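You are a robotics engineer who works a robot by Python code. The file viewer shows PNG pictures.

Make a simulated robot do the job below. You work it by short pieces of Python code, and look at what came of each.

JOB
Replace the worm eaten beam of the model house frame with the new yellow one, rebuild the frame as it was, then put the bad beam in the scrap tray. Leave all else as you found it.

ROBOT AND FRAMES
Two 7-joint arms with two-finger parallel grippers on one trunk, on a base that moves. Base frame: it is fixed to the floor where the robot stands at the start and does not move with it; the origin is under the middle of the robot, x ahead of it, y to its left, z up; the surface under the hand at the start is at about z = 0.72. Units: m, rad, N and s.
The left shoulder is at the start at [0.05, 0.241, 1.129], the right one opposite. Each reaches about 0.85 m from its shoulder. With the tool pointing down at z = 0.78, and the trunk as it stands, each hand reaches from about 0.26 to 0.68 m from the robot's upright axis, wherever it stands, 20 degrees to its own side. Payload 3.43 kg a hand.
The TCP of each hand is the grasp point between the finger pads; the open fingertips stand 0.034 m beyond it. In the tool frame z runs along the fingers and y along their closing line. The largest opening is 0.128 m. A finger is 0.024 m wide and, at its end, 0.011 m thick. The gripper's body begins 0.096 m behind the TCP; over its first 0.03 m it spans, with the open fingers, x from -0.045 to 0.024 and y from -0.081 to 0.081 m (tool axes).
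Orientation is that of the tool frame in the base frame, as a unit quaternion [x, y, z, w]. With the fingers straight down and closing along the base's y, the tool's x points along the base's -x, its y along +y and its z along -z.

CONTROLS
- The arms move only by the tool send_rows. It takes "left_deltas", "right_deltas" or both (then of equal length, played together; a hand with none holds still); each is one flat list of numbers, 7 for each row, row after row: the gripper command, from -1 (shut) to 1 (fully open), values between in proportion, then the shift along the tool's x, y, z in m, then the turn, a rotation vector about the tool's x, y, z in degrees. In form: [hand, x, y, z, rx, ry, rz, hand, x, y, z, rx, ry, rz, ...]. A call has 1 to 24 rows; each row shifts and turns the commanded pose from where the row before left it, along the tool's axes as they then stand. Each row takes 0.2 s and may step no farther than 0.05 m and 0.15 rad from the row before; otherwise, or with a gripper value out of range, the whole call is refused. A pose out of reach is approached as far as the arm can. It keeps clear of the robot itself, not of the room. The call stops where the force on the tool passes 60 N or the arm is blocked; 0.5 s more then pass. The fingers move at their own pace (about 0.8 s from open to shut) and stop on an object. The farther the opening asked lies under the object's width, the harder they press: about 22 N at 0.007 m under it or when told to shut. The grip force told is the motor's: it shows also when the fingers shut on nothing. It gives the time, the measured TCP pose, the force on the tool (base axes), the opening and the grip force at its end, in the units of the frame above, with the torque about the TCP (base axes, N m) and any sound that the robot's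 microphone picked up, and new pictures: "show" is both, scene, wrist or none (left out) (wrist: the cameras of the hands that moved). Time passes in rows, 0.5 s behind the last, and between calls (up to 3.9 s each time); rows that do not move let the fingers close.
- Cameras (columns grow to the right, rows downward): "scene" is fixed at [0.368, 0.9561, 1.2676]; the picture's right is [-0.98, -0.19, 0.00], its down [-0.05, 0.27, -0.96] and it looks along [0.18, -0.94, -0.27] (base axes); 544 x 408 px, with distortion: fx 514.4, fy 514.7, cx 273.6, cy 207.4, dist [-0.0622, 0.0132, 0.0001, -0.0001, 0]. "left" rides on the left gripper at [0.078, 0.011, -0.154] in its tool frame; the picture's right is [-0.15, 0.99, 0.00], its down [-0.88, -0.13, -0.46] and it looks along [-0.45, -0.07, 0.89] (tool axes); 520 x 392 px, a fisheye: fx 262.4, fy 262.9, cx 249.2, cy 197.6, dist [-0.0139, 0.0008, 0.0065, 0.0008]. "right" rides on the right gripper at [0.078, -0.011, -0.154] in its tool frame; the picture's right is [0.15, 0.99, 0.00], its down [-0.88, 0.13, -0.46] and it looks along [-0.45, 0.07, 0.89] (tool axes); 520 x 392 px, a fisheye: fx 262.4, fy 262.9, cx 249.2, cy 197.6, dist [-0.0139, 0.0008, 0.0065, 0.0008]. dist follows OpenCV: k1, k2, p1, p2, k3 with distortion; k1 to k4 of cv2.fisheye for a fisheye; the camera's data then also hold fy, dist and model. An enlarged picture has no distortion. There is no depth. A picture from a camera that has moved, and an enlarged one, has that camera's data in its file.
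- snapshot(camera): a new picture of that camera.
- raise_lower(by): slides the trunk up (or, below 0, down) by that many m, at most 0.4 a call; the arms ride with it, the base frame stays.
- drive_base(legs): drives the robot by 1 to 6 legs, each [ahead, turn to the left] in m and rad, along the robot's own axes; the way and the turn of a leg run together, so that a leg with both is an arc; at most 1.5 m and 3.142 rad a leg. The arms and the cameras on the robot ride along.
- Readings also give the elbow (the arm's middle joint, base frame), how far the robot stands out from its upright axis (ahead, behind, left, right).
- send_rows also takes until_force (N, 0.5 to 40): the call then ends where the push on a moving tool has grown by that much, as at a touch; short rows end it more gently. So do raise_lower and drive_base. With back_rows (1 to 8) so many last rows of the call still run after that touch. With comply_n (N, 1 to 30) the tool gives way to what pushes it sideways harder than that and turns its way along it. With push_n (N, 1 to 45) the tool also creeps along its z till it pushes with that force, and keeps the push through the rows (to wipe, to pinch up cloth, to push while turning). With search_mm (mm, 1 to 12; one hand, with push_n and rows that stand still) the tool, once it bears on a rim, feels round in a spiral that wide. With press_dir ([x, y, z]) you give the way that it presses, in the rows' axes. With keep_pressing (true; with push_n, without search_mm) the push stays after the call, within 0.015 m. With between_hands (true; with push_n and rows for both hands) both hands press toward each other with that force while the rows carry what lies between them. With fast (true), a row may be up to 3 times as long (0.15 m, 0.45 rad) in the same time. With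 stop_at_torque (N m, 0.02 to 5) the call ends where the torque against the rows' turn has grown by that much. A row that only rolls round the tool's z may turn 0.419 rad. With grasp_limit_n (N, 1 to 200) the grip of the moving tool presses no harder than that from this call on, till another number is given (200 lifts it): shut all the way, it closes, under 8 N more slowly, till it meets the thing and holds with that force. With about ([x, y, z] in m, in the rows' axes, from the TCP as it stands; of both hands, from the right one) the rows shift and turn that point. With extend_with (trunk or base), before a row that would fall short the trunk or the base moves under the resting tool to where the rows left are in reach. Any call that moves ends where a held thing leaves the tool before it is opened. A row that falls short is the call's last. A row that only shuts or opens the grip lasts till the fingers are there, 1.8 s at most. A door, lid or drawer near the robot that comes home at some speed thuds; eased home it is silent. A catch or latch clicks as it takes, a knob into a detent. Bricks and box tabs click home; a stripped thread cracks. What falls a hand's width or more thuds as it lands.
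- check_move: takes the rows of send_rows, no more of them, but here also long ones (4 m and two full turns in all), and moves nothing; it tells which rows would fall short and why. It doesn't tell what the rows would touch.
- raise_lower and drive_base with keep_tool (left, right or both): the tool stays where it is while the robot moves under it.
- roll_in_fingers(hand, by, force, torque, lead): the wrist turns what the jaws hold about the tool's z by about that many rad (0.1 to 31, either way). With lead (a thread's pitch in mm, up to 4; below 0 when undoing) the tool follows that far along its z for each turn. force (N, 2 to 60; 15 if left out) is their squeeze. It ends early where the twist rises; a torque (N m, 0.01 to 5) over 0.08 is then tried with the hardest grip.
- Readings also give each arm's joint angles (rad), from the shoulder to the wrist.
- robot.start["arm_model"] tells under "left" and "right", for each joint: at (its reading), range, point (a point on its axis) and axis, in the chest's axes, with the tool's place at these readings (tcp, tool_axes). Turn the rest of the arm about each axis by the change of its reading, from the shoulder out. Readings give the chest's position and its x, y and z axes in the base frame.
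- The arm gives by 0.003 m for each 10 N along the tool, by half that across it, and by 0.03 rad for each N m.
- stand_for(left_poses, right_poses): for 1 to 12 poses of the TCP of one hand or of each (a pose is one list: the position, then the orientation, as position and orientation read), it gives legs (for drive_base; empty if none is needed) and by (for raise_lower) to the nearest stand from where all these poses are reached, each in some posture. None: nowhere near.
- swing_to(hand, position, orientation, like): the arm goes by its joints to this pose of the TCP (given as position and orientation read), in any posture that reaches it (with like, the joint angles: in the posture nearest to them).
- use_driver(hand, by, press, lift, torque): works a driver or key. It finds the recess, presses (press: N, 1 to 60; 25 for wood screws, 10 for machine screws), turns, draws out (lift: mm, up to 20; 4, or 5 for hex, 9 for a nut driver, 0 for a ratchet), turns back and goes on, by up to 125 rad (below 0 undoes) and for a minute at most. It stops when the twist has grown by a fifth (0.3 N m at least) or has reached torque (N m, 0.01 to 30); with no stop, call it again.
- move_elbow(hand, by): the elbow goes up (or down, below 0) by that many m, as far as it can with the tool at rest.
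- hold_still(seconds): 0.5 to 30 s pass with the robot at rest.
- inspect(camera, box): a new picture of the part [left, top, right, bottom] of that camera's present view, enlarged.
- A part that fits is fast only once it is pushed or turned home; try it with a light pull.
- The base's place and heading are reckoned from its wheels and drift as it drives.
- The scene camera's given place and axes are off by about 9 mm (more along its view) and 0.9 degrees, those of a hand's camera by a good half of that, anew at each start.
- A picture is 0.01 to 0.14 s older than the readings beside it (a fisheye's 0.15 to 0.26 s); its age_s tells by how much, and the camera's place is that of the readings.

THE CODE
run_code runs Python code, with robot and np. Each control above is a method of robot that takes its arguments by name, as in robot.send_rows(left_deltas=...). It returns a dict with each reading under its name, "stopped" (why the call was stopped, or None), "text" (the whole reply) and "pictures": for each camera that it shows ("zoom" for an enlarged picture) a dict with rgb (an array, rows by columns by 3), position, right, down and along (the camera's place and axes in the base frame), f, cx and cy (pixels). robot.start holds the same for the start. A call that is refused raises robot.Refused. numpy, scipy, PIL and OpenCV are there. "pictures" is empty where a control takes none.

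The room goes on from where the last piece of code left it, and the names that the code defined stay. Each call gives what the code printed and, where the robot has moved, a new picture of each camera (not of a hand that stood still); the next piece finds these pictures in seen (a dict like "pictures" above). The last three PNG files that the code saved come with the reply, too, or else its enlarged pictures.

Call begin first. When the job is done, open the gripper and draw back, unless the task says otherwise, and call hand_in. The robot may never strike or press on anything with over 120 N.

Request:
begin()

```text
The code runs in /workdir/runs/start0.
clock: 0.0
left_position: [0.3687, -0.0522, 1.1609]
left_orientation: [0.0, 1.0, 0.0, 0.001]
left_ft_force: [-1.1, 0.2, 0.6]
left_moment: [-0.01, 0.06, 0.02]
left_opening: 0.1279
left_grip_force: 0.0
left_joint angles: [2.018, -0.023, -1.222, 1.299, -1.196, 1.986, -1.66]
left_elbow: [0.328, 0.2163, 1.2682]
right_position: [0.3057, -0.406, 1.0999]
right_orientation: [-0.001, 1.0, 0.0, 0.0]
right_ft_force: [0.3, -0.2, -0.1]
right_moment: [-0.03, -0.01, 0.0]
right_opening: 0.1281
right_grip_force: 0.2
right_joint angles: [0.148, 1.89, 0.361, 1.981, -1.052, 1.883, -2.613]
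right_elbow: [0.0523, -0.5332, 1.2337]
trunk travel left (down, up): [-0.3, 0.101]
robot x, y, heading: [0.0011, 0.001, -0.002]
stands out: [0.414, 0.28, 0.296, 0.603]
chest position: [0.0012, -0.0004, 1.1288]
chest axes: [[1.0, 0.0, 0.0], [0.0, 1.0, 0.0], [0.0, 0.0, 1.0]]
at 0 s; pictures: scene, right, left
```

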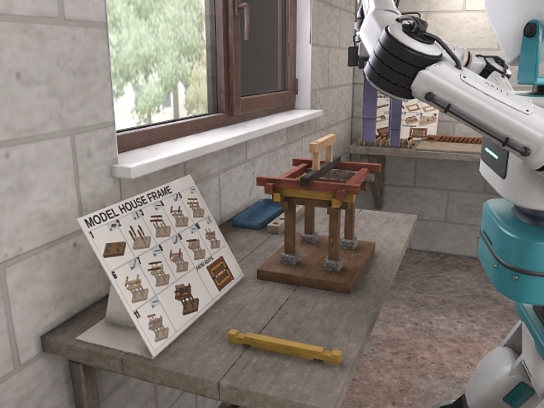

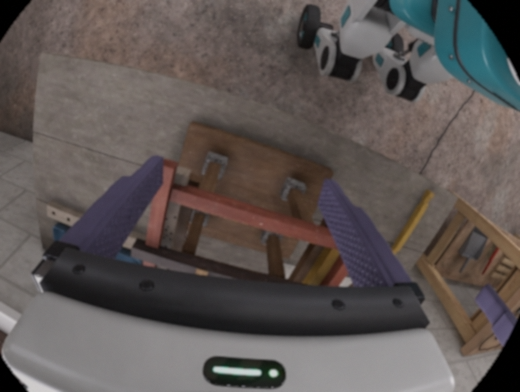

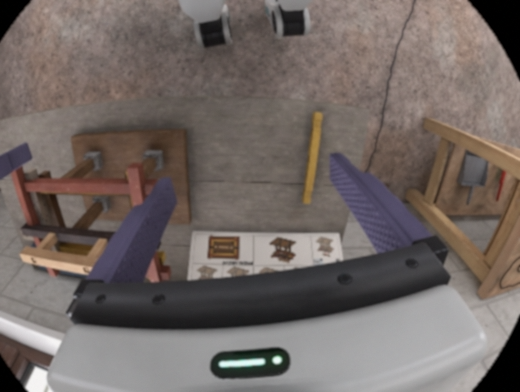

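```python
from PIL import Image
import cv2, json
print(robot.start.keys())
print(json.dumps(robot.start['arm_model'],default=lambda o: np.asarray(o).tolist()))
for k,p in robot.start['pictures'].items():
    print(k,{a:b for a,b in p.items() if a!='rgb'})
r=robot.inspect(camera='scene',box=[70,165,250,365])
Image.fromarray(r['pictures']['zoom']['rgb']).save('a.png')
print({a:b for a,b in r['pictures']['zoom'].items() if a!='rgb'}, r['pictures']['zoom']['rgb'].shape)
r=robot.inspect(camera='scene',box=[230,120,410,300])
Image.fromarray(r['pictures']['zoom']['rgb']).save('b.png')
```

```text
dict_keys(['stopped', 'text', 'clock', 'left_position', 'left_orientation', 'left_ft_force', 'left_moment', 'left_opening', 'left_grip_force', 'left_joint angles', 'left_elbow', 'right_position', 'right_orientation', 'right_ft_force', 'right_moment', 'right_opening', 'right_grip_force', 'right_joint angles', 'right_elbow', 'trunk travel left (down, up)', 'robot x, y, heading', 'stands out', 'chest position', 'chest axes', 'pictures', 'arm_model'])
{"left": {"at": [2.01708, -0.02286, -1.22173, 1.2987, -1.19555, 1.98653, -1.65911], "range": [[-1.15192, 2.96706], [-0.40143, 2.56563], [-2.56563, 2.56563], [0.03491, 2.51327], [-2.86234, 2.86234], [-2.00713, 2.00713], [-3.00197, 3.00197]], "point": [[0.05, 0.1767, 0.0], [0.05, 0.2411, 0.0], [0.1339, 0.239, 0.0401], [0.3262, 0.2153, 0.1397], [0.3523, 0.1324, 0.1853], [0.3689, -0.0534, 0.2677], [0.3689, -0.0535, 0.2127]], "axis": [[0.0, -1.0, 0.0], [-0.4316, 0.0, 0.9021], [-0.9018, 0.0229, -0.4315], [0.3985, -0.342, -0.851], [-0.0815, 0.911, -0.4042], [0.996, 0.089, -0.0001], [0.0001, 0.0004, 1.0]], "slides": [false, false, false, false, false, false, false], "tcp": [0.3689, -0.0535, 0.0317], "tool_axes": [[-1.0, -0.0009, 0.0001], [-0.0009, 1.0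, -0.0004], [-0.0001, -0.0004, -1.0]]}, "right": {"at": [0.14783, 1.89002, 0.36128, 1.9813, -1.05191, 1.88251, -2.61311], "range": [[-1.15192, 2.96706], [-0.40143, 2.56563], [-2.56563, 2.56563], [0.03491, 2.51327], [-2.86234, 2.86234], [-2.00713, 2.00713], [-3.00197, 3.00197]], "point": [[0.05, -0.1768, 0.0], [0.05, -0.2412, 0.0], [0.0457, -0.3295, 0.0289], [0.0532, -0.5333, 0.1056], [0.1382, -0.5037, 0.1445], [0.3058, -0.4056, 0.2071], [0.3058, -0.4056, 0.1521]], "axis": [[0.0, -1.0, 0.0], [-0.9891, 0.0, -0.1473], [-0.0462, -0.9495, 0.3103], [-0.4804, 0.2935, 0.8265], [0.8215, 0.4806, 0.3068], [-0.505, 0.8631, 0.0], [0.0001, 0.0001, -1.0]], "slides": [false, false, false, false, false, false, false], "tcp": [0.3058, -0.4056, -0.0289], "tool_axes": [[-1.0, -0.0009, -0.0001], [-0.0009, 1.0, 0.0001], [0.0001, 0.0001, -1.0]]}}
scene {'position': array([0.368 , 0.9561, 1.2676]), 'right': array([-0.9819, -0.1893,  0.    ]), 'down': array([-0.0514,  0.2668, -0.9624]), 'along': array([ 0.1822, -0.945 , -0.2717]), 'f': 514.4, 'cx': 273.6, 'cy': 207.4, 'fy': 514.7, 'dist': array([-0.0622,  0.0132,  0.0001, -0.0001,  0.    ]), 'model': 'radial', 'age_s': 0.09}
right {'position': array([ 0.2276, -0.4173,  1.2535]), 'right': array([-0.148 ,  0.989 , -0.0011]), 'down': array([0.8806, 0.1323, 0.4551]), 'along': array([ 0.4503,  0.0664, -0.8904]), 'f': 262.4, 'cx': 249.2, 'cy': 197.6, 'fy': 262.9, 'dist': array([-0.0139,  0.0008,  0.0065,  0.0008]), 'model': 'fisheye', 'age_s': 0.184}
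left {'position': array([ 0.2907, -0.0422,  1.3151]), 'right': array([ 1.437e-01,  9.897e-01, -1.000e-04]), 'down': array([ 0.8809, -0.128 ,  0.4558]), 'along': array([ 0.451 , -0.0656, -0.8901]), 'f': 262.4, 'cx': 249.2, 'cy': 197.6, 'fy': 262.9, 'dist': array([-0.0139,  0.0008,  0.0065,  0.0008]), 'model': 'fisheye', 'age_s': 0.208}
{'position': array([0.368 , 0.9561, 1.2676]), 'right': array([-0.9819, -0.1893,  0.    ]), 'down': array([-0.0514,  0.2668, -0.9624]), 'along': array([ 0.1822, -0.945 , -0.2717]), 'f': 1039.5, 'cx': 504.6, 'cy': 86.3, 'age_s': 0.09} (410, 544, 3)
at 0 s; pictures: a.png, b.png
```

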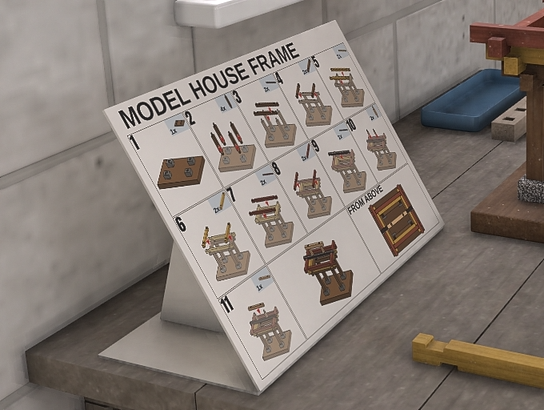

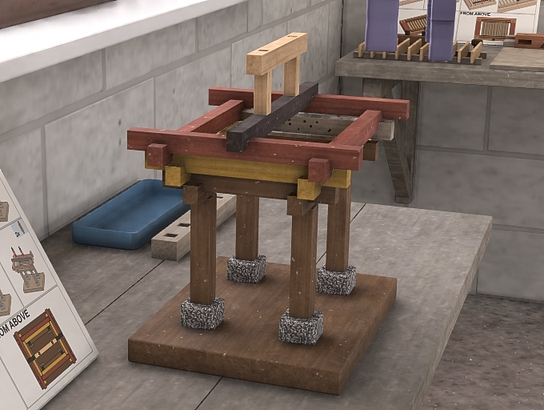

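```python
def zoom(cam,box,name):
    r=robot.inspect(camera=cam,box=box)
    p=r['pictures']['zoom']
    Image.fromarray(p['rgb']).save(name)
    return p
z1=zoom('scene',[250,125,390,230],'a.png')
z2=zoom('scene',[215,300,355,380],'b.png')
z3=zoom('scene',[220,180,320,255],'c.png')
```

```text
at 0 s; pictures: a.png, b.png, c.png
```

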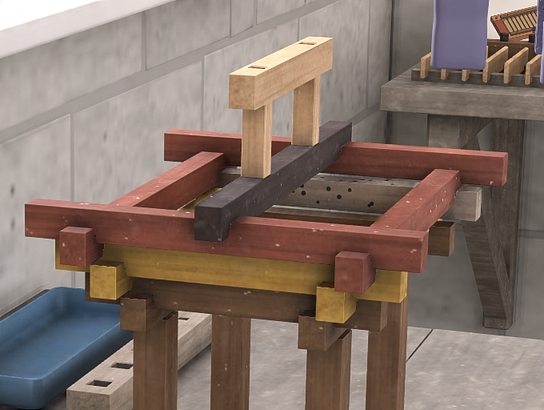

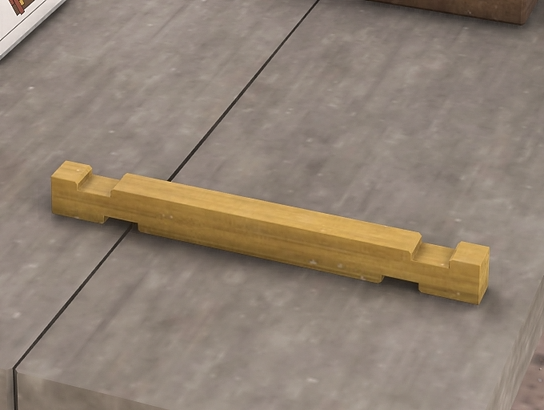

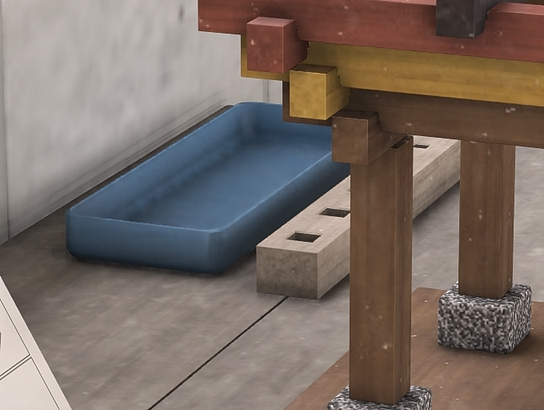

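```python
z4=zoom('left',[0,120,200,290],'a.png')
z5=zoom('right',[130,110,360,300],'b.png')
z6=zoom('scene',[345,80,495,180],'c.png')
```

```text
at 0 s; pictures: a.png, b.png, c.png
```

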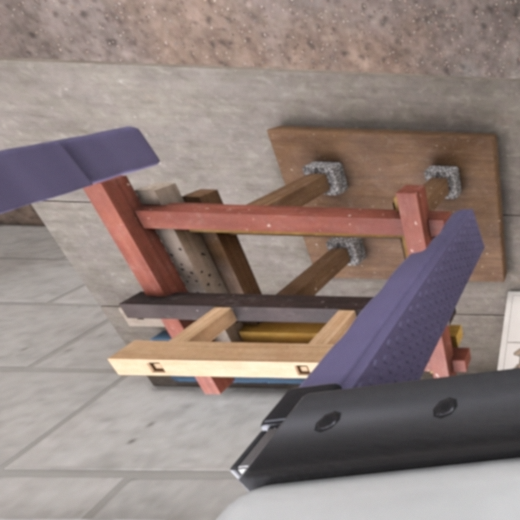

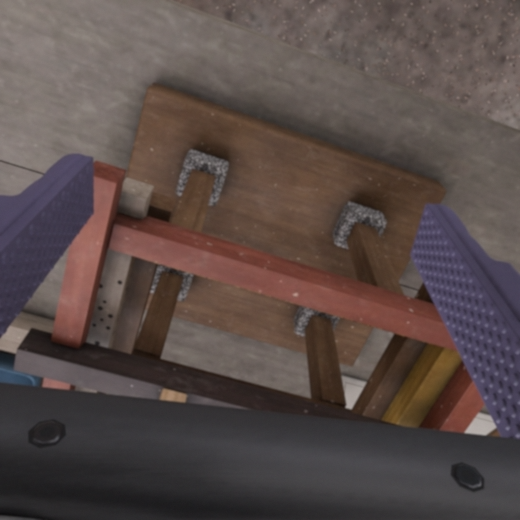

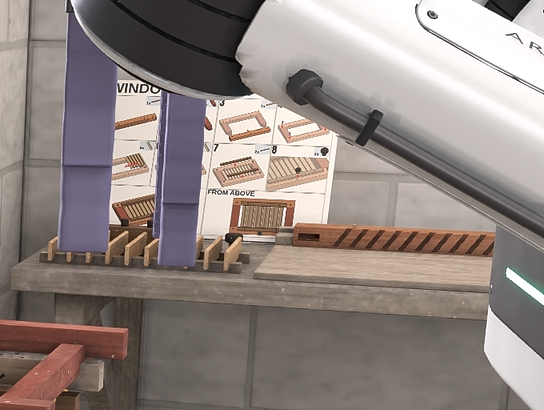

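```python
from scipy.spatial.transform import Rotation as Rot
np.set_printoptions(precision=4,suppress=True,linewidth=160)
def ray(p,u,v):
    f=p['f']; fy=p.get('fy',f)
    x=(u-p['cx'])/f; y=(v-p['cy'])/fy
    m=p.get('model')
    if m=='fisheye':
        k=p['dist']; rd=np.hypot(x,y); th=rd
        for _ in range(20):
            t2=th*th
            g=th*(1+k[0]*t2+k[1]*t2**2+k[2]*t2**3+k[3]*t2**4)-rd
            dg=1+3*k[0]*t2+5*k[1]*t2**2+7*k[2]*t2**3+9*k[3]*t2**4
            th-=g/dg
        s=np.sin(th)/rd if rd>1e-9 else 1
        d=np.array([x*s,y*s,np.cos(th)])
    elif m=='radial':
        K=np.array([[f,0,p['cx']],[0,fy,p['cy']],[0,0,1.]])
        q=cv2.undistortPoints(np.array([[[u,v]]],float),K,np.array(p['dist']))[0,0]
        d=np.array([q[0],q[1],1.])
    else:
        d=np.array([x,y,1.])
    w=d[0]*np.array(p['right'])+d[1]*np.array(p['down'])+d[2]*np.array(p['along'])
    return np.array(p['position'],float), w/np.linalg.norm(w)
def proj(p,P):
    P=np.atleast_2d(np.array(P,float))
    d=P-np.array(p['position'])
    c=np.stack([d@np.array(p['right']),d@np.array(p['down']),d@np.array(p['along'])],1)
    f=p['f']; fy=p.get('fy',f); m=p.get('model')
    if m=='fisheye':
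        k=p['dist']; r=np.hypot(c[:,0],c[:,1]); th=np.arctan2(r,c[:,2]); t2=th*th
        td=th*(1+k[0]*t2+k[1]*t2**2+k[2]*t2**3+k[3]*t2**4)
        x=c[:,0]/np.maximum(r,1e-9)*td; y=c[:,1]/np.maximum(r,1e-9)*td
    else:
        x=c[:,0]/c[:,2]; y=c[:,1]/c[:,2]
        if m=='radial':
            k=p['dist']; r2=x*x+y*y; s=1+k[0]*r2+k[1]*r2*r2+k[4]*r2**3
            x,y=x*s+2*k[2]*x*y+k[3]*(r2+2*x*x), y*s+k[2]*(r2+2*y*y)+2*k[3]*x*y
    return np.stack([x*f+p['cx'],y*fy+p['cy']],1)
def onz(p,u,v,z):
    o,d=ray(p,u,v); return o+d*(z-o[2])/d[2]
def tri(obs):
    A=np.zeros((3,3));b=np.zeros(3);rs=[]
    for p,u,v in obs:
        o,d=ray(p,u,v); M=np.eye(3)-np.outer(d,d); A+=M; b+=M@o; rs.append((o,M))
    X=np.linalg.solve(A,b)
    return X,[round(float(np.linalg.norm(M@(X-o))),4) for o,M in rs]
S0=robot.start['pictures']
sc=S0['scene']
for n,uv in dict(beamL=(228,341),beamR=(340,367),base1=(257,279),base2=(350,294),base3=(375,254),card1=(152,358),card2=(243,278),cardback=(76,339),tray1=(232,226),tray2=(260,230),rack=(272,233),tabFR=(417,215),tabBL=(42,335)).items():
    print(n,onz(sc,*uv,0.72))
L=S0['left']
for n,uv in dict(beamnear=(318,114),beamfar=(308,203),card1=(192,233),card2=(341,234),b1=(186,130),b2=(72,136),b3=(190,222),edge=(250,98),edge2=(370,110)).items():
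    print(n,onz(L,*uv,0.72))
print(tri([(z1,230,73),(z4,400,373)]))
print(tri([(z1,333,38),(z4,108,358)]))
print(tri([(z1,507,153),(z4,128,176)]))
```

```text
beamL [0.6365 0.0565 0.72  ]
beamR [0.4049 0.1079 0.72  ]
base1 [ 0.6471 -0.2609  0.72  ]
base2 [ 0.4023 -0.2147  0.72  ]
base3 [ 0.3427 -0.5051  0.72  ]
card1 [0.7633 0.147  0.72  ]
card2 [ 0.6848 -0.2602  0.72  ]
cardback [0.9471 0.1128 0.72  ]
tray1 [ 0.8321 -0.6877  0.72  ]
tray2 [ 0.7271 -0.663   0.72  ]
rack [ 0.6811 -0.6394  0.72  ]
tabFR [ 0.1887 -0.9474  0.72  ]
tabBL [1.0267 0.1133 0.72  ]
beamnear [0.4008 0.1024 0.72  ]
beamfar [0.6301 0.0642 0.72  ]
card1 [ 0.6794 -0.2609  0.72  ]
card2 [0.7475 0.1602 0.72  ]
b1 [ 0.3953 -0.207   0.72  ]
b2 [ 0.3369 -0.5363  0.72  ]
b3 [ 0.643  -0.2571  0.72  ]
edge [ 0.3462 -0.0485  0.72  ]
edge2 [0.3995 0.2365 0.72  ]
(array([ 0.5097, -0.2336,  1.083 ]), [0.0035, 0.0035])
(array([ 0.4657, -0.4716,  1.0746]), [0.0026, 0.0026])
(array([ 0.3384, -0.44  ,  1.0027]), [0.004, 0.004])
at 0 s; pictures: none, as the robot has not moved
```

```python
a=zoom('scene',[80,195,170,263],'a.png')
b=zoom('scene',[140,180,230,248],'b.png')
c=zoom('scene',[110,245,200,313],'c.png')
```

```text
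at 0 s; pictures: a.png, b.png, c.png
```

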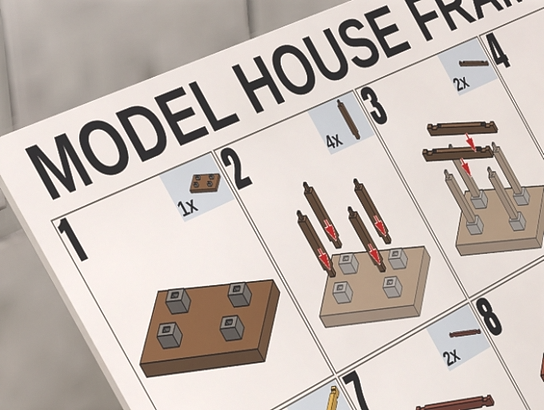

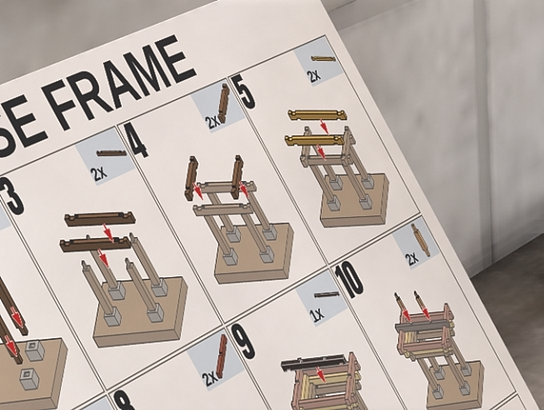

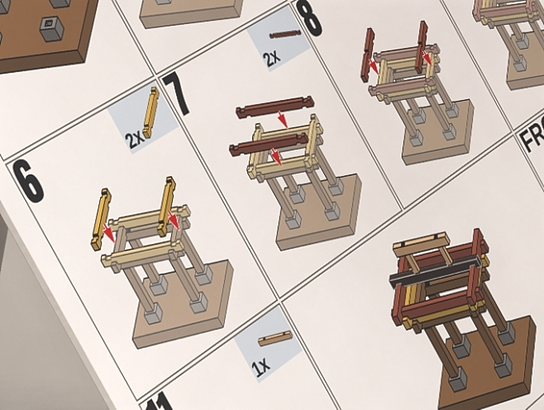

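```python
a=zoom('scene',[150,215,240,283],'a.png')
b=zoom('scene',[160,250,250,318],'b.png')
c=zoom('scene',[120,285,210,353],'c.png')
```

```text
at 0 s; pictures: a.png, b.png, c.png
```

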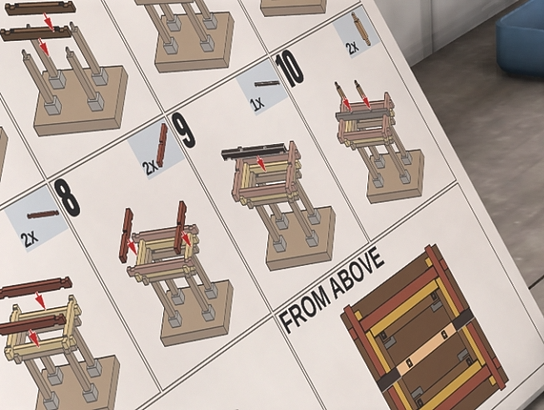

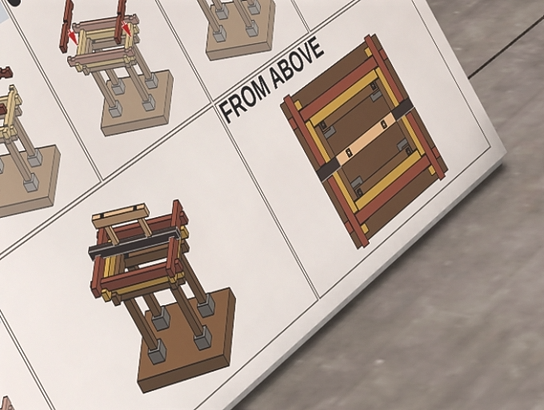

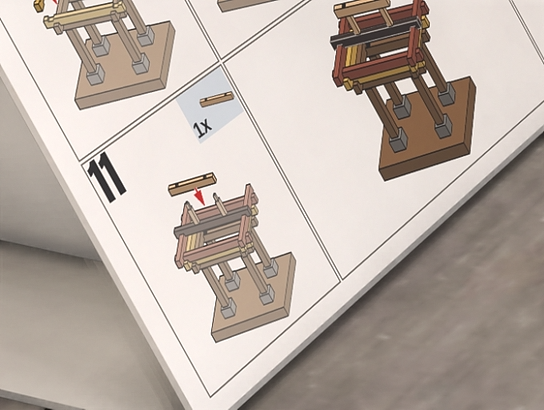

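```python
ST=dict(robot.start)
GR={'left':1.0,'right':1.0}
def upd(r):
    for k,v in r.items():
        if k not in('pictures','text'): ST[k]=v
    return r
def pose(h):
    return np.array(ST[h+'_position'],float), Rot.from_quat(ST[h+'_orientation'])
RD=Rot.from_quat([0,1,0,0])
def down(yaw,tilt=0,roll=0):
    # yaw about base z (deg); tilt>0 : fingers lean towards tool -x (away from the camera)
    return Rot.from_euler('z',yaw,degrees=True)*RD*Rot.from_euler('y',-tilt,degrees=True)*Rot.from_euler('x',roll,degrees=True)
def rows_between(p0,R0,p1,R1,g,step=0.04,astep=0.12,ease=False):
    dR=(R0.inv()*R1).as_rotvec()
    n=int(max(1,np.ceil(np.linalg.norm(p1-p0)/step-1e-6),np.ceil(np.linalg.norm(dR)/astep-1e-6)))
    if ease:
        n=int(np.ceil(n*1.57))+1
        s=(1-np.cos(np.linspace(0,np.pi,n+1)))/2
    else: s=np.linspace(0,1,n+1)
    rows=[]
    for i in range(n):
        Ri=R0*Rot.from_rotvec(dR*s[i]); ds=s[i+1]-s[i]
        rows.append([g,*Ri.inv().apply((p1-p0)*ds),*np.degrees(dR*ds)])
    return rows
def brief(r,h):
    p=np.array(r[h+'_position']); R=Rot.from_quat(r[h+'_orientation'])
    e=(R*RD.inv()).as_euler('ZYX',degrees=True)
    print(h,'p',p,'ypr',np.round(e,2),'F',r[h+'_ft_force'],'M',r[h+'_moment'],'op',r[h+'_opening'],'gf',r[h+'_grip_force'],'stop',r['stopped'],'t',r['clock'])
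    for l in r['text'].split('\n'):
        if any(w in l.lower() for w in('sound','short','heard','thud','click')): print('   !!',l)
def send(h,rows,quiet=False,**kw):
    r=None
    for i in range(0,len(rows),24):
        ch=rows[i:i+24]
        r=upd(robot.send_rows(**{h+'_deltas':[float(x) for row in ch for x in row]},**kw))
        GR[h]=ch[-1][0]
        if r['stopped']: break
    if not quiet or r['stopped']: brief(r,h)
    return r
def plan(h,wps,g=None,**kw):
    p,R=pose(h); g=GR[h] if g is None else g; rows=[]
    for p1,R1 in wps:
        p1=p if p1 is None else np.array(p1,float); R1=R if R1 is None else R1
        rows+=rows_between(p,R,p1,R1,g,**kw); p,R=p1,R1
    return rows
def go(h,p1=None,R1=None,g=None,step=0.04,astep=0.12,ease=False,**kw):
    return send(h,plan(h,[(p1,R1)],g,step=step,astep=astep,ease=ease),**kw)
def chk(h,wps):
    rows=plan(h,wps,step=10,astep=10)
    r=robot.check_move(**{h+'_deltas':[float(x) for row in rows for x in row]})
    print(r['text']); return r
r=go('right',[0.3057,-0.406,1.20])
print(r['text'])
chk('right',[([0.45,-0.39,1.2],down(-10.8)),([0.55,-0.41,1.2],down(-10.8))])
chk('right',[([0.6,-0.40,1.05],down(-100.8)),([0.6,-0.40,0.98],down(-100.8))])
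chk('right',[([0.52,0.083,1.05],down(-10.8)),([0.52,0.083,0.76],down(-10.8))])
```

```text
right p [ 0.3066 -0.406   1.1995] ypr [ 0.11 -0.    0.11] F [-0.6, -0.8, 0.1] M [0.0, 0.0, 0.02] op 0.1281 gf 0.0 stop None t 1.1
clock: 1.1
left_position: [0.3687, -0.0523, 1.1608]
left_orientation: [0.0, 1.0, 0.0, 0.001]
left_ft_force: [0.3, 0.3, 0.3]
left_moment: [-0.01, 0.01, -0.01]
left_opening: 0.1279
left_grip_force: 0.1
left_joint angles: [2.018, -0.023, -1.222, 1.299, -1.196, 1.986, -1.66]
left_elbow: [0.3266, 0.2154, 1.2699]
right_position: [0.3066, -0.406, 1.1995]
right_orientation: [-0.001, 1.0, 0.001, 0.0]
right_ft_force: [-0.6, -0.8, 0.1]
right_moment: [0.0, 0.0, 0.02]
right_opening: 0.1281
right_grip_force: 0.0
right_joint angles: [0.084, 2.129, 0.501, 1.702, -0.874, 1.988, -2.733]
right_elbow: [0.0528, -0.4989, 1.303]
right joints allow a turn about the tool's z of: [6.109, -0.175]
trunk travel left (down, up): [-0.3, 0.101]
robot x, y, heading: [0.0011, 0.001, -0.002]
stands out: [0.414, 0.28, 0.296, 0.57]
chest position: [0.0012, -0.0005, 1.1288]
chest axes: [[1.0, 0.0, 0.0], [0.0, 1.0, 0.0001], [0.0, -0.0001, 1.0]]
right hand would fall short: row 2 (row 2: joint 2, 6 at its end (1 is at the shoulder); short by 0.024 m and 0.0 rad; another posture of the arm reaches the last pose; with extend_with the robot looks for a place from which the rows are in reach)
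right hand would fall short: row 1 (row 1: joint 1, 2 at its end (1 is at the shoulder); short by 0.004 m and 0.017 rad; another posture of the arm reaches the last pose; with extend_with the robot looks for a place from which the rows are in reach)
right hand would fall short: row 1, 2 (row 1: joint 2 at its end (1 is at the shoulder); short by 0.255 m and 0.087 rad; another posture of the arm reaches the last pose; with extend_with the robot looks for a place from which the rows are in reach)
at 1 s; pictures: scene, right
```

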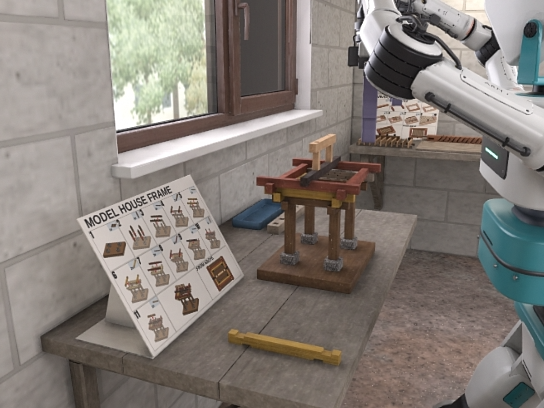

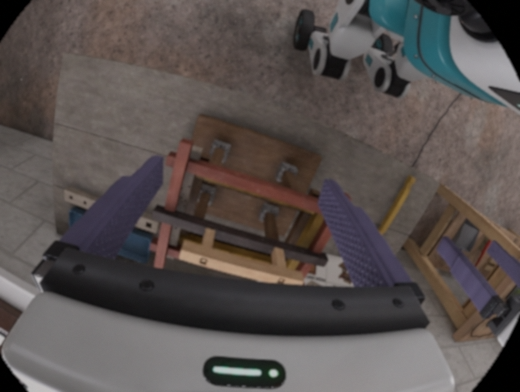

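```python
from scipy.optimize import least_squares
AM=robot.start['arm_model']
def fk(h,q,chest=None,full=False):
    m=AM[h]; chest=np.array(ST['chest position']) if chest is None else np.array(chest)
    R=np.eye(3); t=np.zeros(3); pts=[]
    for i in range(7):
        a=np.array(m['axis'][i]); a=a/np.linalg.norm(a); p=np.array(m['point'][i])
        pts.append(R@p+t+chest)
        Ri=Rot.from_rotvec(a*(q[i]-m['at'][i])).as_matrix()
        t=R@(p-Ri@p)+t; R=R@Ri
    P=R@np.array(m['tcp'])+t+chest
    Rt=Rot.from_matrix(R@np.array(m['tool_axes']).T)
    return (P,Rt,np.array(pts)) if full else (P,Rt)
print(fk('right',ST['right_joint angles'])[0],ST['right_position'])
def ik(h,P,R,q0,chest=None,w=0.002):
    rg=np.array(AM[h]['range']); mid=rg.mean(1); half=(rg[:,1]-rg[:,0])/2
    def f(q):
        p,r=fk(h,q,chest)
        return np.concatenate([p-P,0.3*(R.inv()*r).as_rotvec(),w*((q-mid)/half)**5])
    s=least_squares(f,np.clip(q0,rg[:,0]+1e-3,rg[:,1]-1e-3),bounds=(rg[:,0],rg[:,1]),max_nfev=60)
    q=s.x; e=f(q)
    return q,np.linalg.norm(e[:6]),np.min(np.minimum(q-rg[:,0],rg[:,1]-q))
rng=np.random.default_rng(0)
rg=np.array(AM['right']['range'])
for P,yaw in [([0.49,-0.38,1.15],-10.8),([0.49,-0.38,1.15],-100.8),([0.6,-0.40,1.0],-100.8)]:
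    print(P,yaw)
    sols=[]
    for i in range(14):
        q,e,m=ik('right',np.array(P),down(yaw),rng.uniform(rg[:,0],rg[:,1]),chest=[0,0,1.22])
        if e<0.002 and not any(np.abs(q-s).max()<0.2 for s in sols):
            sols.append(q); print('  ',np.round(q,2),round(m,2),fk('right',q,[0,0,1.22],True)[2][3])
```

```text
[ 0.3073 -0.4065  1.1996] [0.3066, -0.406, 1.1995]
[0.49, -0.38, 1.15] -10.8
   [ 2.32 -0.29  2.17  1.41 -2.33 -1.42 -0.65] 0.11 [ 0.2794 -0.1675  1.416 ]
   [-0.72  2.29  0.79  1.41 -1.05  1.59 -2.6 ] 0.28 [ 0.2023 -0.466   1.3709]
   [ 2.2   0.95 -1.99  1.41 -1.24  1.74 -2.54] 0.27 [ 0.2129 -0.482   1.3294]
   [ 2.22  0.94 -2.01  1.41  1.91 -1.73  0.6 ] 0.28 [ 0.2122 -0.4815  1.3315]
   [-0.71  2.3   0.76  1.41  2.11 -1.57  0.53] 0.27 [ 0.2015 -0.4639  1.3747]
   [ 2.33 -0.28  2.19  1.41  0.79  1.41  2.51] 0.12 [ 0.2771 -0.1704  1.4198]
[0.49, -0.38, 1.15] -100.8
   [ 2.37 -0.25  2.26  1.41  0.73  1.38 -2.17] 0.15 [ 0.2712 -0.1783  1.4287]
   [ 2.22  0.94 -2.01  1.41  1.92 -1.73  2.17] 0.28 [ 0.212  -0.4812  1.3324]
   [ 2.22  0.94 -2.02  1.41 -1.22  1.73 -0.97] 0.28 [ 0.2118 -0.481   1.333 ]
   [ 2.32 -0.29  2.17  1.41 -2.33 -1.42  0.92] 0.11 [ 0.2794 -0.1675  1.416 ]
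   [-0.7   2.3   0.75  1.41  2.11 -1.57  2.1 ] 0.27 [ 0.2012 -0.4633  1.3759]
   [-0.69  2.31  0.72  1.41 -1.01  1.56 -1.05] 0.25 [ 0.2005 -0.4612  1.3794]
[0.6, -0.4, 1.0] -100.8
   [ 1.68  0.69 -1.76  0.85  1.71 -1.54  1.9 ] 0.47 [ 0.3003 -0.4237  1.243 ]
   [ 1.56  0.7  -1.48  0.85  1.51 -1.63  1.91] 0.38 [ 0.3007 -0.4245  1.2197]
   [ 1.74 -0.11  1.9   0.85  1.24  1.45 -2.07] 0.29 [ 0.357  -0.2253  1.2647]
   [ 1.69  0.69 -1.78  0.85 -1.41  1.53 -1.24] 0.48 [ 0.3004 -0.4233  1.2453]
at 1 s; pictures: none, as the robot has not moved
```

```python
r=upd(robot.raise_lower(by=0.095)); brief(r,'right')
P=np.array([0.33,-0.50,1.26]); R=down(-25)
q,e,m=ik('right',P,R,np.array([2.2,0.95,-2,1.41,-1.24,1.74,-2.54])); print(q,e,m)
q0=np.array(ST['right_joint angles'])
for s in np.linspace(0,1,9):
    p,_,pts=fk('right',q0+(q-q0)*s,full=True); print(p,pts[3],pts[5])
```

```text
right p [ 0.3055 -0.4053  1.2941] ypr [0. 0. 0.] F [0.0, -1.0, 1.2] M [0.03, 0.03, 0.0] op 0.1281 gf 0.0 stop None t 2.9
[ 2.9671  1.1338 -2.5385  1.4487 -1.1505  2.0071 -2.5632] 0.027919250280736246 4.440892098500626e-16
[ 0.3052 -0.4057  1.2936] [ 0.0519 -0.4991  1.3963] [ 0.3048 -0.4059  1.5296]
[ 0.2813 -0.4621  1.2722] [ 0.0101 -0.5215  1.3512] [ 0.2672 -0.4967  1.5052]
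[ 0.2749 -0.4896  1.2335] [-0.0018 -0.538   1.2991] [ 0.2528 -0.5604  1.4575]
[ 0.29   -0.4899  1.1956] [ 0.0141 -0.548   1.2559] [ 0.2697 -0.5893  1.4087]
[ 0.3183 -0.4726  1.1724] [ 0.0481 -0.5515  1.2339] [ 0.3089 -0.585   1.3797]
[ 0.3477 -0.4522  1.1685] [ 0.0857 -0.5492  1.2389] [ 0.3514 -0.5579  1.3794]
[ 0.3687 -0.4438  1.1824] [ 0.1121 -0.5419  1.2685] [ 0.3798 -0.5239  1.4042]
[ 0.3746 -0.4578  1.2121] [ 0.1154 -0.5309  1.3134] [ 0.3843 -0.4995  1.4442]
[ 0.357  -0.4971  1.2546] [ 0.09   -0.5172  1.3598] [ 0.36   -0.4973  1.4905]
at 3 s; pictures: scene, right, left
```

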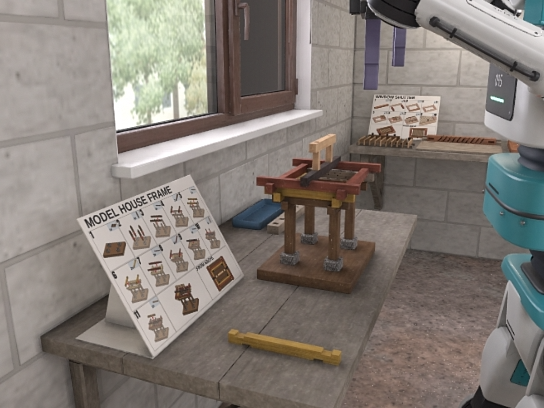

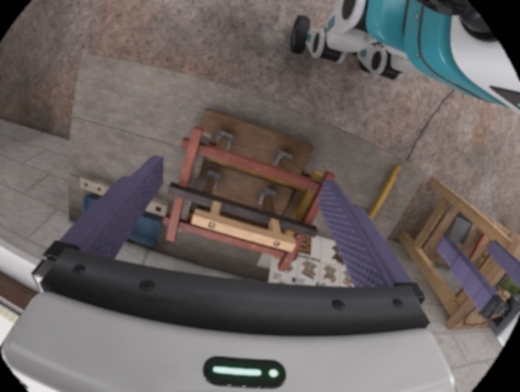

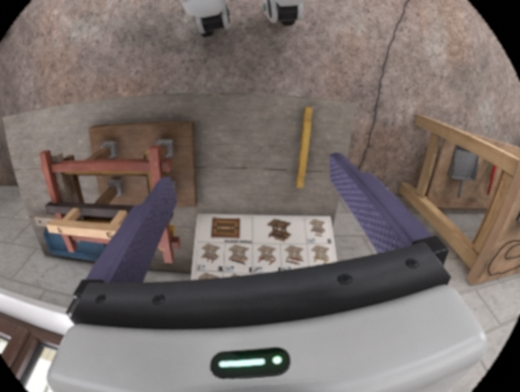

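```python
for P,R in [([0.42,-0.42,1.25],down(-25)),([0.44,-0.36,1.27],down(-20,15)),([0.42,-0.45,1.28],down(-25,25))]:
    q,e,m=ik('right',np.array(P),R,np.array([2.2,0.95,-2,1.41,-1.24,1.74,-2.54])); print(q,e,m)
    for s in np.linspace(0,1,7):
        p,_,pts=fk('right',q0+(q-q0)*s,full=True); print('   ',p,pts[3],pts[5])
```

```text
[ 2.582   1.0113 -2.162   1.4219 -1.1265  1.9431 -2.3658] 2.5408441326036613e-05 0.06403941152857628
    [ 0.3052 -0.4057  1.2936] [ 0.0519 -0.4991  1.3963] [ 0.3048 -0.4059  1.5296]
    [ 0.2865 -0.4672  1.2587] [ 0.0121 -0.5296  1.3324] [ 0.2689 -0.5178  1.4885]
    [ 0.2998 -0.4803  1.2076] [ 0.0211 -0.5472  1.2682] [ 0.2777 -0.5759  1.4222]
    [ 0.3395 -0.4545  1.1734] [ 0.0671 -0.5511  1.2329] [ 0.3299 -0.5729  1.3774]
    [ 0.3826 -0.4162  1.1701] [ 0.1234 -0.5421  1.2428] [ 0.3906 -0.5246  1.3796]
    [ 0.4127 -0.3973  1.1954] [ 0.1597 -0.5225  1.2947] [ 0.4255 -0.4624  1.4219]
    [ 0.42 -0.42  1.25] [ 0.1535 -0.495   1.3688] [ 0.42  -0.42   1.486]
[ 2.5544  1.0008 -1.9728  1.6519 -1.2471  1.8232 -2.2078] 1.4767568481875454e-05 0.18393981034491302
    [ 0.3052 -0.4057  1.2936] [ 0.0519 -0.4991  1.3963] [ 0.3048 -0.4059  1.5296]
    [ 0.2907 -0.4607  1.2603] [ 0.0126 -0.5295  1.3327] [ 0.2668 -0.5036  1.4911]
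    [ 0.3084 -0.4685  1.2149] [ 0.0217 -0.5471  1.2689] [ 0.2731 -0.5496  1.4337]
    [ 0.3511 -0.4368  1.1884] [ 0.0678 -0.551   1.2339] [ 0.3185 -0.5373  1.3994]
    [ 0.3956 -0.3891  1.1917] [ 0.1246 -0.5417  1.2439] [ 0.3686 -0.4792  1.4082]
    [ 0.4269 -0.3554  1.2196] [ 0.1619 -0.5213  1.2962] [ 0.3925 -0.4026  1.4483]
    [ 0.44 -0.36  1.27] [ 0.157  -0.4921  1.3712] [ 0.3826 -0.3391  1.498 ]
[ 2.582   1.2452 -1.87    1.7405 -1.5002  1.8983 -2.2932] 2.1603796282704246e-05 0.10886597045865609
    [ 0.3052 -0.4057  1.2936] [ 0.0519 -0.4991  1.3963] [ 0.3048 -0.4059  1.5296]
    [ 0.285  -0.4694  1.2704] [ 0.0063 -0.5246  1.343 ] [ 0.2582 -0.4918  1.5038]
    [ 0.2906 -0.4961  1.2307] [ 0.0012 -0.5419  1.2842] [ 0.2465 -0.5411  1.4581]
    [ 0.3235 -0.49    1.2015] [ 0.0303 -0.5505  1.2439] [ 0.2707 -0.5468  1.4244]
    [ 0.3673 -0.4668  1.1998] [ 0.0744 -0.5504  1.2375] [ 0.3082 -0.5146  1.4232]
    [ 0.4039 -0.4473  1.2274] [ 0.1099 -0.5426  1.2668] [ 0.3324 -0.4609  1.4519]
    [ 0.42 -0.45  1.28] [ 0.1165 -0.5287  1.3196] [ 0.3296 -0.4078  1.4939]
at 3 s; pictures: none, as the robot has not moved
```

```python
r=upd(robot.swing_to(hand='right',position=P,orientation=[float(x) for x in R.as_quat()],like=[float(x) for x in q])); brief(r,'right'); print(r['right_joint angles'])
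```

```text
right p [ 0.4201 -0.4502  1.2795] ypr [-24.87 -25.07   0.09] F [-0.6, -0.3, 0.2] M [-0.02, 0.03, 0.02] op 0.1281 gf 0.1 stop None t 8.0
[2.59, 1.251, -1.88, 1.751, -1.499, 1.894, -2.292]
at 8 s; pictures: scene, right
```

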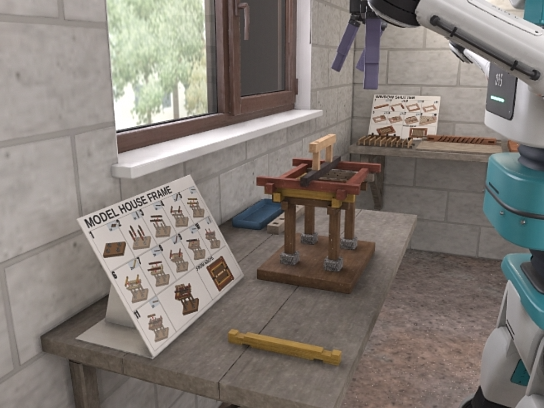

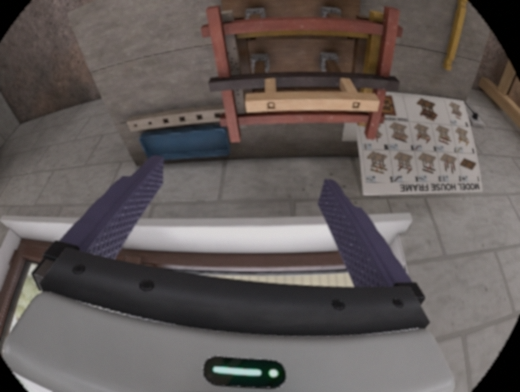

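```python
chk('right',[([0.49,-0.385,1.18],down(-10.8))])
r=go('right',[0.49,-0.385,1.18],down(-10.8)); print(r['right_joint angles'])
robot.hold_still(seconds=0.5)
V={}
def shot(h,name,box=None,save=True):
    if box is None: p=robot.snapshot(camera=h)['pictures'][h]
    else: p=robot.inspect(camera=h,box=box)['pictures']['zoom']
    p=dict(p); p['cam']=h
    if h!='scene': p['tp'],p['tR']=pose(h)
    V[name]=p
    if save: Image.fromarray(p['rgb']).save(name+'.png')
    return p
p=shot('right','s1',[110,0,410,230]); print({a:b for a,b in p.items() if a!='rgb'},p['rgb'].shape)
```

```text
every row is in reach
right p [ 0.49   -0.3866  1.1789] ypr [-10.91  -0.01  -0.11] F [0.0, 0.3, 0.5] M [-0.02, -0.02, 0.01] op 0.1281 gf 0.0 stop None t 9.6
[2.25, 0.916, -1.998, 1.344, -1.215, 1.789, -2.573]
{'position': array([ 0.4111, -0.3839,  1.3335]), 'right': array([ 0.0454,  0.999 , -0.0027]), 'down': array([ 0.8892, -0.0392,  0.4557]), 'along': array([ 0.4552, -0.0231, -0.8901]), 'f': 305.7, 'cx': 234.3, 'cy': 413.0, 'age_s': 0.203, 'cam': 'right', 'tp': array([ 0.49  , -0.3866,  1.1789]), 'tR': Rotation.from_matrix(array([[-0.9819,  0.1892, -0.0002],
                            [ 0.1892,  0.9819, -0.002 ],
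                            [-0.0002, -0.002 , -1.    ]]))} (520, 520, 3)
at 10 s; pictures: scene, right, s1.png
```

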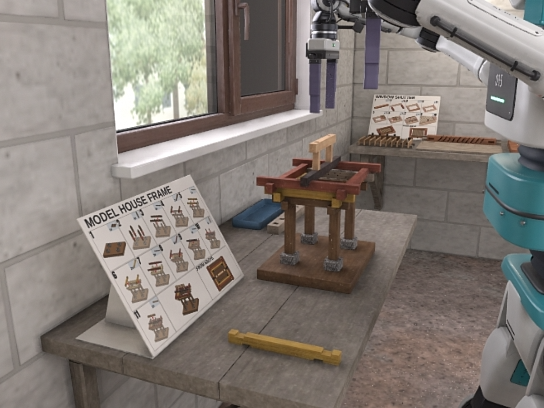

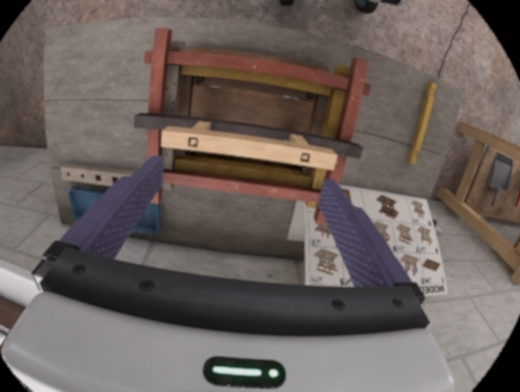

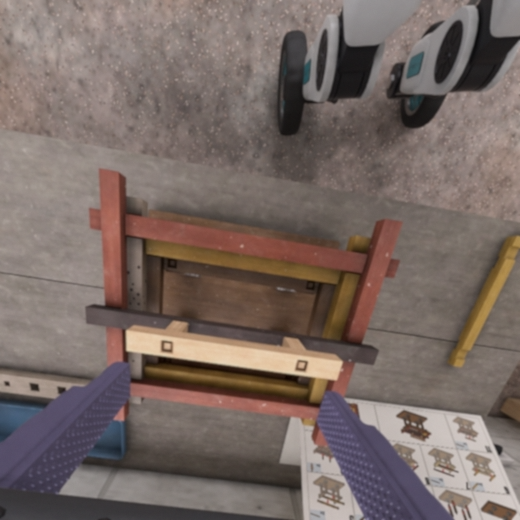

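```python
for uv in [(290,135),(290,32),(420,126)]: print(onz(V['s1'],*uv,0.05))
for uv in [(0,130),(519,222)]: print('edge',onz(V['s1'],*uv,0.72))
print(ST['left_position'],ST['left_joint angles'])
wp=[([0.36,0.2,1.15],down(0)),([0.27,0.30,0.92],down(-25))]
chk('left',wp)
```

```text
[ 0.0716 -0.1925  0.05  ]
[-0.1563 -0.2011  0.05  ]
[0.0687 0.2197 0.05  ]
edge [ 0.2225 -0.7363  0.72  ]
edge [0.3808 0.1016 0.72  ]
[0.3683, -0.0534, 1.2554] [2.018, -0.023, -1.222, 1.299, -1.196, 1.986, -1.66]
every row is in reach
at 10 s; pictures: scene
```

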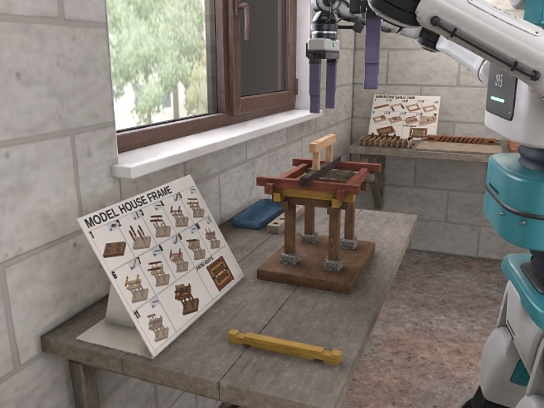

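```python
r=send('left',plan('left',wp)); print(r['left_joint angles'])
r=go('left',None,down(-25,-20,0)); print(r['stands out'])
```

```text
left p [0.2679 0.299  0.9137] ypr [-25.07   0.25   0.06] F [0.0, -1.2, 0.1] M [-0.01, -0.03, 0.0] op 0.1279 gf 0.1 stop None t 13.4
[1.463, 1.436, -1.789, 2.473, -1.836, 1.386, -2.513]
left p [0.2701 0.3    0.9177] ypr [-24.93  19.96  -0.41] F [0.1, -0.1, 0.8] M [0.0, 0.0, 0.0] op 0.1279 gf 0.1 stop None t 14.4
[0.538, 0.28, 0.581, 0.543]
at 14 s; pictures: scene, left
```

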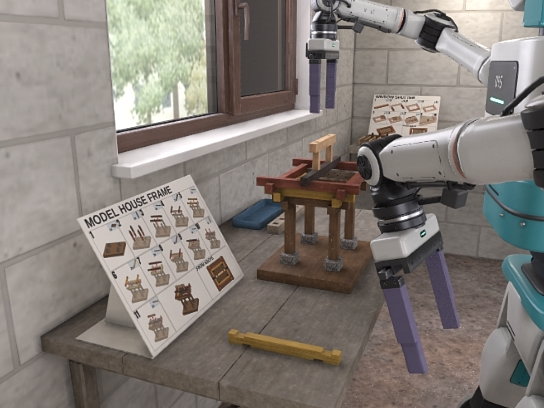

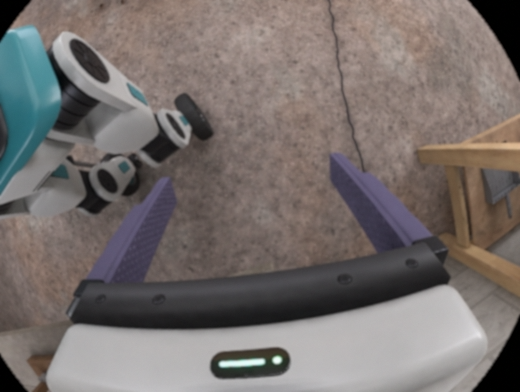

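```python
r=go('left',[0.30,0.27,0.92],down(-45,20,0)); print(r['left_joint angles'])
p=shot('left','u1',[0,0,400,280])
```

```text
left p [0.3019 0.2685 0.9217] ypr [-45.37 -19.72   0.01] F [-0.7, 0.4, -0.4] M [0.02, -0.02, -0.02] op 0.1279 gf 0.0 stop None t 16.3
[1.452, 1.6, -1.827, 2.512, -1.939, 1.009, -2.965]
at 16 s; pictures: scene, left, u1.png
```

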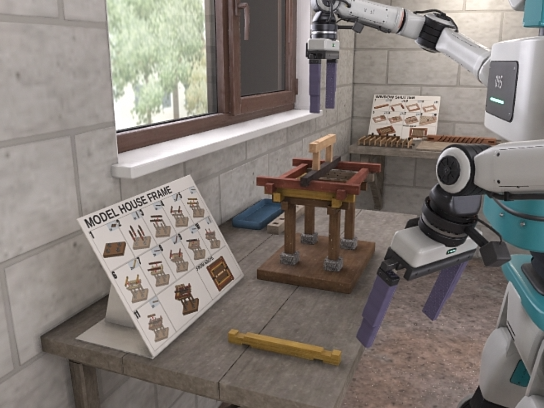

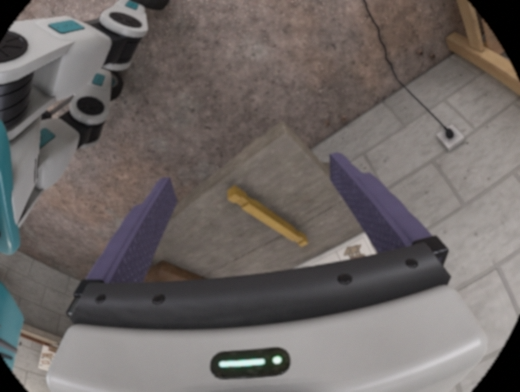

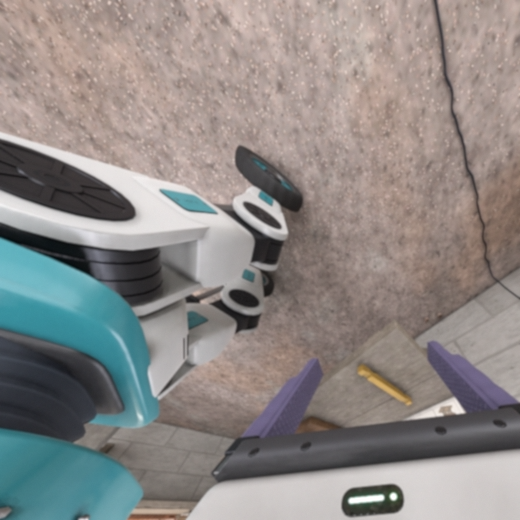

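```python
a=onz(V['s1'],167,346,1.08); b=onz(V['s1'],301,365,1.08); print(a,b,(a+b)/2,np.degrees(np.arctan2(*(b-a)[:2])))
wpl=[([0.30,0.27,1.0],down(0)),([0.42,0.25,1.22],down(0,10))]
wpr=[([0.44,-0.32,1.23],down(0,10))]
chk('left',wpl); chk('right',wpr)
send('left',plan('left',wpl)); r=send('right',plan('right',wpr))
print(r['left_joint angles'],r['right_joint angles'],r['stands out'])
```

```text
[ 0.4752 -0.444   1.08  ] [ 0.4968 -0.3309  1.08  ] [ 0.486  -0.3875  1.08  ] 10.824554649898456
left hand would fall short: row 1 (row 1: joint 4 at its end (1 is at the shoulder); short by 0.079 m and 0.855 rad; another posture of the arm reaches the last pose; with extend_with the robot looks for a place from which the rows are in reach)
every row is in reach
left p [0.3017 0.2686 0.9216] ypr [-45.25 -19.87  -0.08] F [0.7, -1.2, 0.6] M [0.01, 0.01, -0.03] op 0.1279 gf 0.0 stop None t 16.6
   !! left hand out of reach, approached as far as the arm can: row 1 (row 1: joint 4 at its end (1 is at the shoulder); short by 0.011 m and 0.105 rad)
right p [ 0.438  -0.3181  1.2294] ypr [  0.12 -10.1   -0.01] F [0.4, 0.3, 0.2] M [-0.03, 0.0, 0.01] op 0.1281 gf 0.1 stop None t 17.7
[1.445, 1.597, -1.834, 2.508, -1.95, 1.002, -2.96] [2.416, 1.0, -1.895, 1.719, -1.189, 1.766, -2.445] [0.466, 0.28, 0.614, 0.56]
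at 18 s; pictures: scene, right
```

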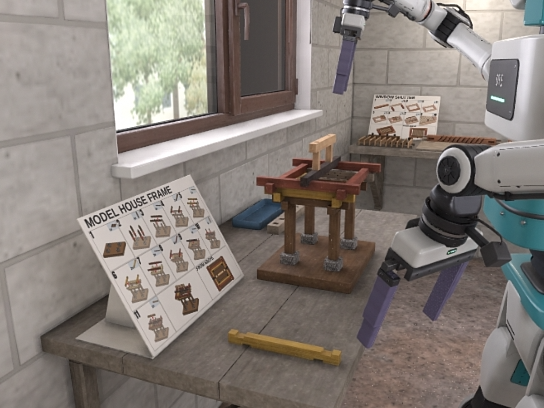

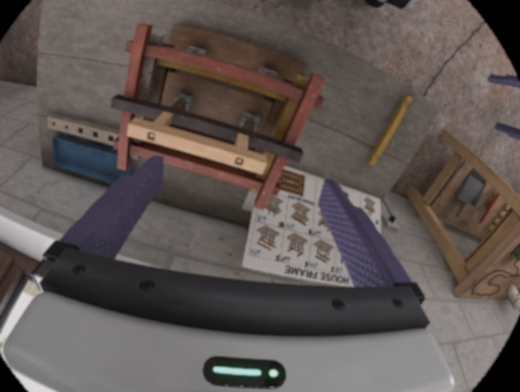

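```python
class Halt(Exception): pass
def send(h,rows,quiet=False,strict=True,**kw):
    r=None
    for i in range(0,len(rows),24):
        ch=rows[i:i+24]
        r=upd(robot.send_rows(**{h+'_deltas':[float(x) for row in ch for x in row]},**kw))
        GR[h]=ch[-1][0]
        if 'out of reach' in r['text']:
            brief(r,h); raise Halt('short')
        if r['stopped']: break
    if not quiet or r['stopped']: brief(r,h)
    if r['stopped'] and strict and 'until_force' not in kw: raise Halt(r['stopped'])
    return r
def chk(h,wps,must=False):
    rows=plan(h,wps,step=10,astep=10)
    r=robot.check_move(**{h+'_deltas':[float(x) for row in rows for x in row]})
    ok='every row is in reach' in r['text']
    if not ok: print(r['text'])
    if must and not ok: raise Halt('reach')
    return ok
def path(h,wps,g=None,step=0.04,astep=0.12,ease=False,**kw):
    chk(h,wps,True)
    return send(h,plan(h,wps,g,step=step,astep=astep,ease=ease),**kw)
wpl=[([0.38,0.27,1.0],down(-20,5)),([0.44,0.25,1.22],down(0,10))]
r=path('left',wpl); print(r['left_joint angles'],r['stands out'])
```

```text
left p [0.4417 0.2524 1.2215] ypr [  0.01 -10.1   -0.12] F [-1.2, -0.4, -0.8] M [0.0, 0.01, -0.01] op 0.1279 gf 0.0 stop None t 20.4
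[2.11, 0.887, -1.508, 1.752, -1.271, 1.861, -2.224] [0.469, 0.28, 0.533, 0.559]
at 20 s; pictures: scene, left
```

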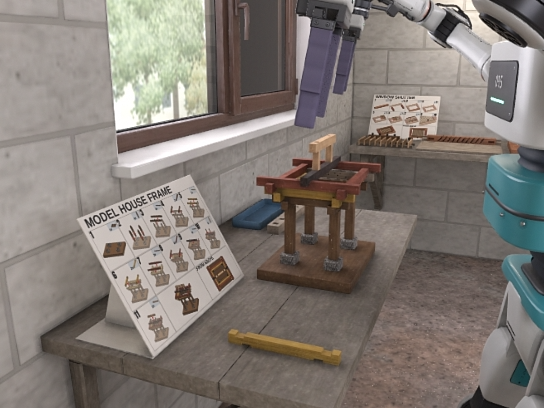

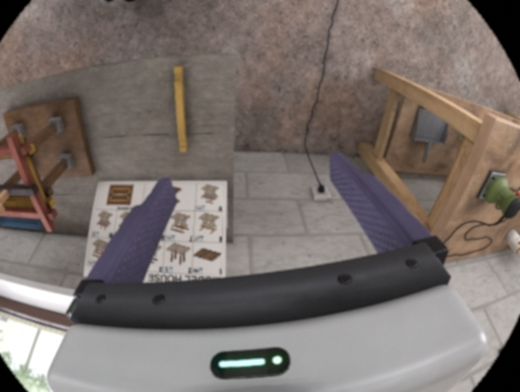

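```python
r=upd(robot.drive_base(legs=[[0,np.radians(-95.0)],[0.29,0],[0,np.radians(84.3)]])); print(r['text'])
```

```text
clock: 30.0
left_position: [0.4467, -0.1347, 1.221]
left_orientation: [0.104, 0.991, -0.01, 0.087]
left_ft_force: [0.3, 0.0, 0.6]
left_moment: [-0.02, 0.0, -0.03]
left_opening: 0.1279
left_grip_force: 0.0
left_joint angles: [2.108, 0.887, -1.506, 1.756, -1.274, 1.862, -2.215]
left_elbow: [0.2886, 0.1222, 1.3315]
right_position: [0.3233, -0.6924, 1.2302]
right_orientation: [0.106, 0.991, -0.01, 0.085]
right_ft_force: [-0.4, 0.1, 0.2]
right_moment: [0.01, 0.01, 0.0]
right_opening: 0.1281
right_grip_force: 0.0
right_joint angles: [2.412, 0.993, -1.892, 1.707, -1.185, 1.772, -2.45]
right_elbow: [0.0296, -0.8076, 1.354]
trunk travel left (down, up): [-0.393, 0.008]
robot x, y, heading: [-0.0366, -0.2928, -0.217]
stands out: [0.469, 0.28, 0.533, 0.559]
chest position: [-0.0399, -0.287, 1.2221]
chest axes: [[0.9767, -0.2144, 0.0], [0.2144, 0.9767, -0.0004], [0.0001, 0.0003, 1.0]]
at 30 s; pictures: scene, right, left
```

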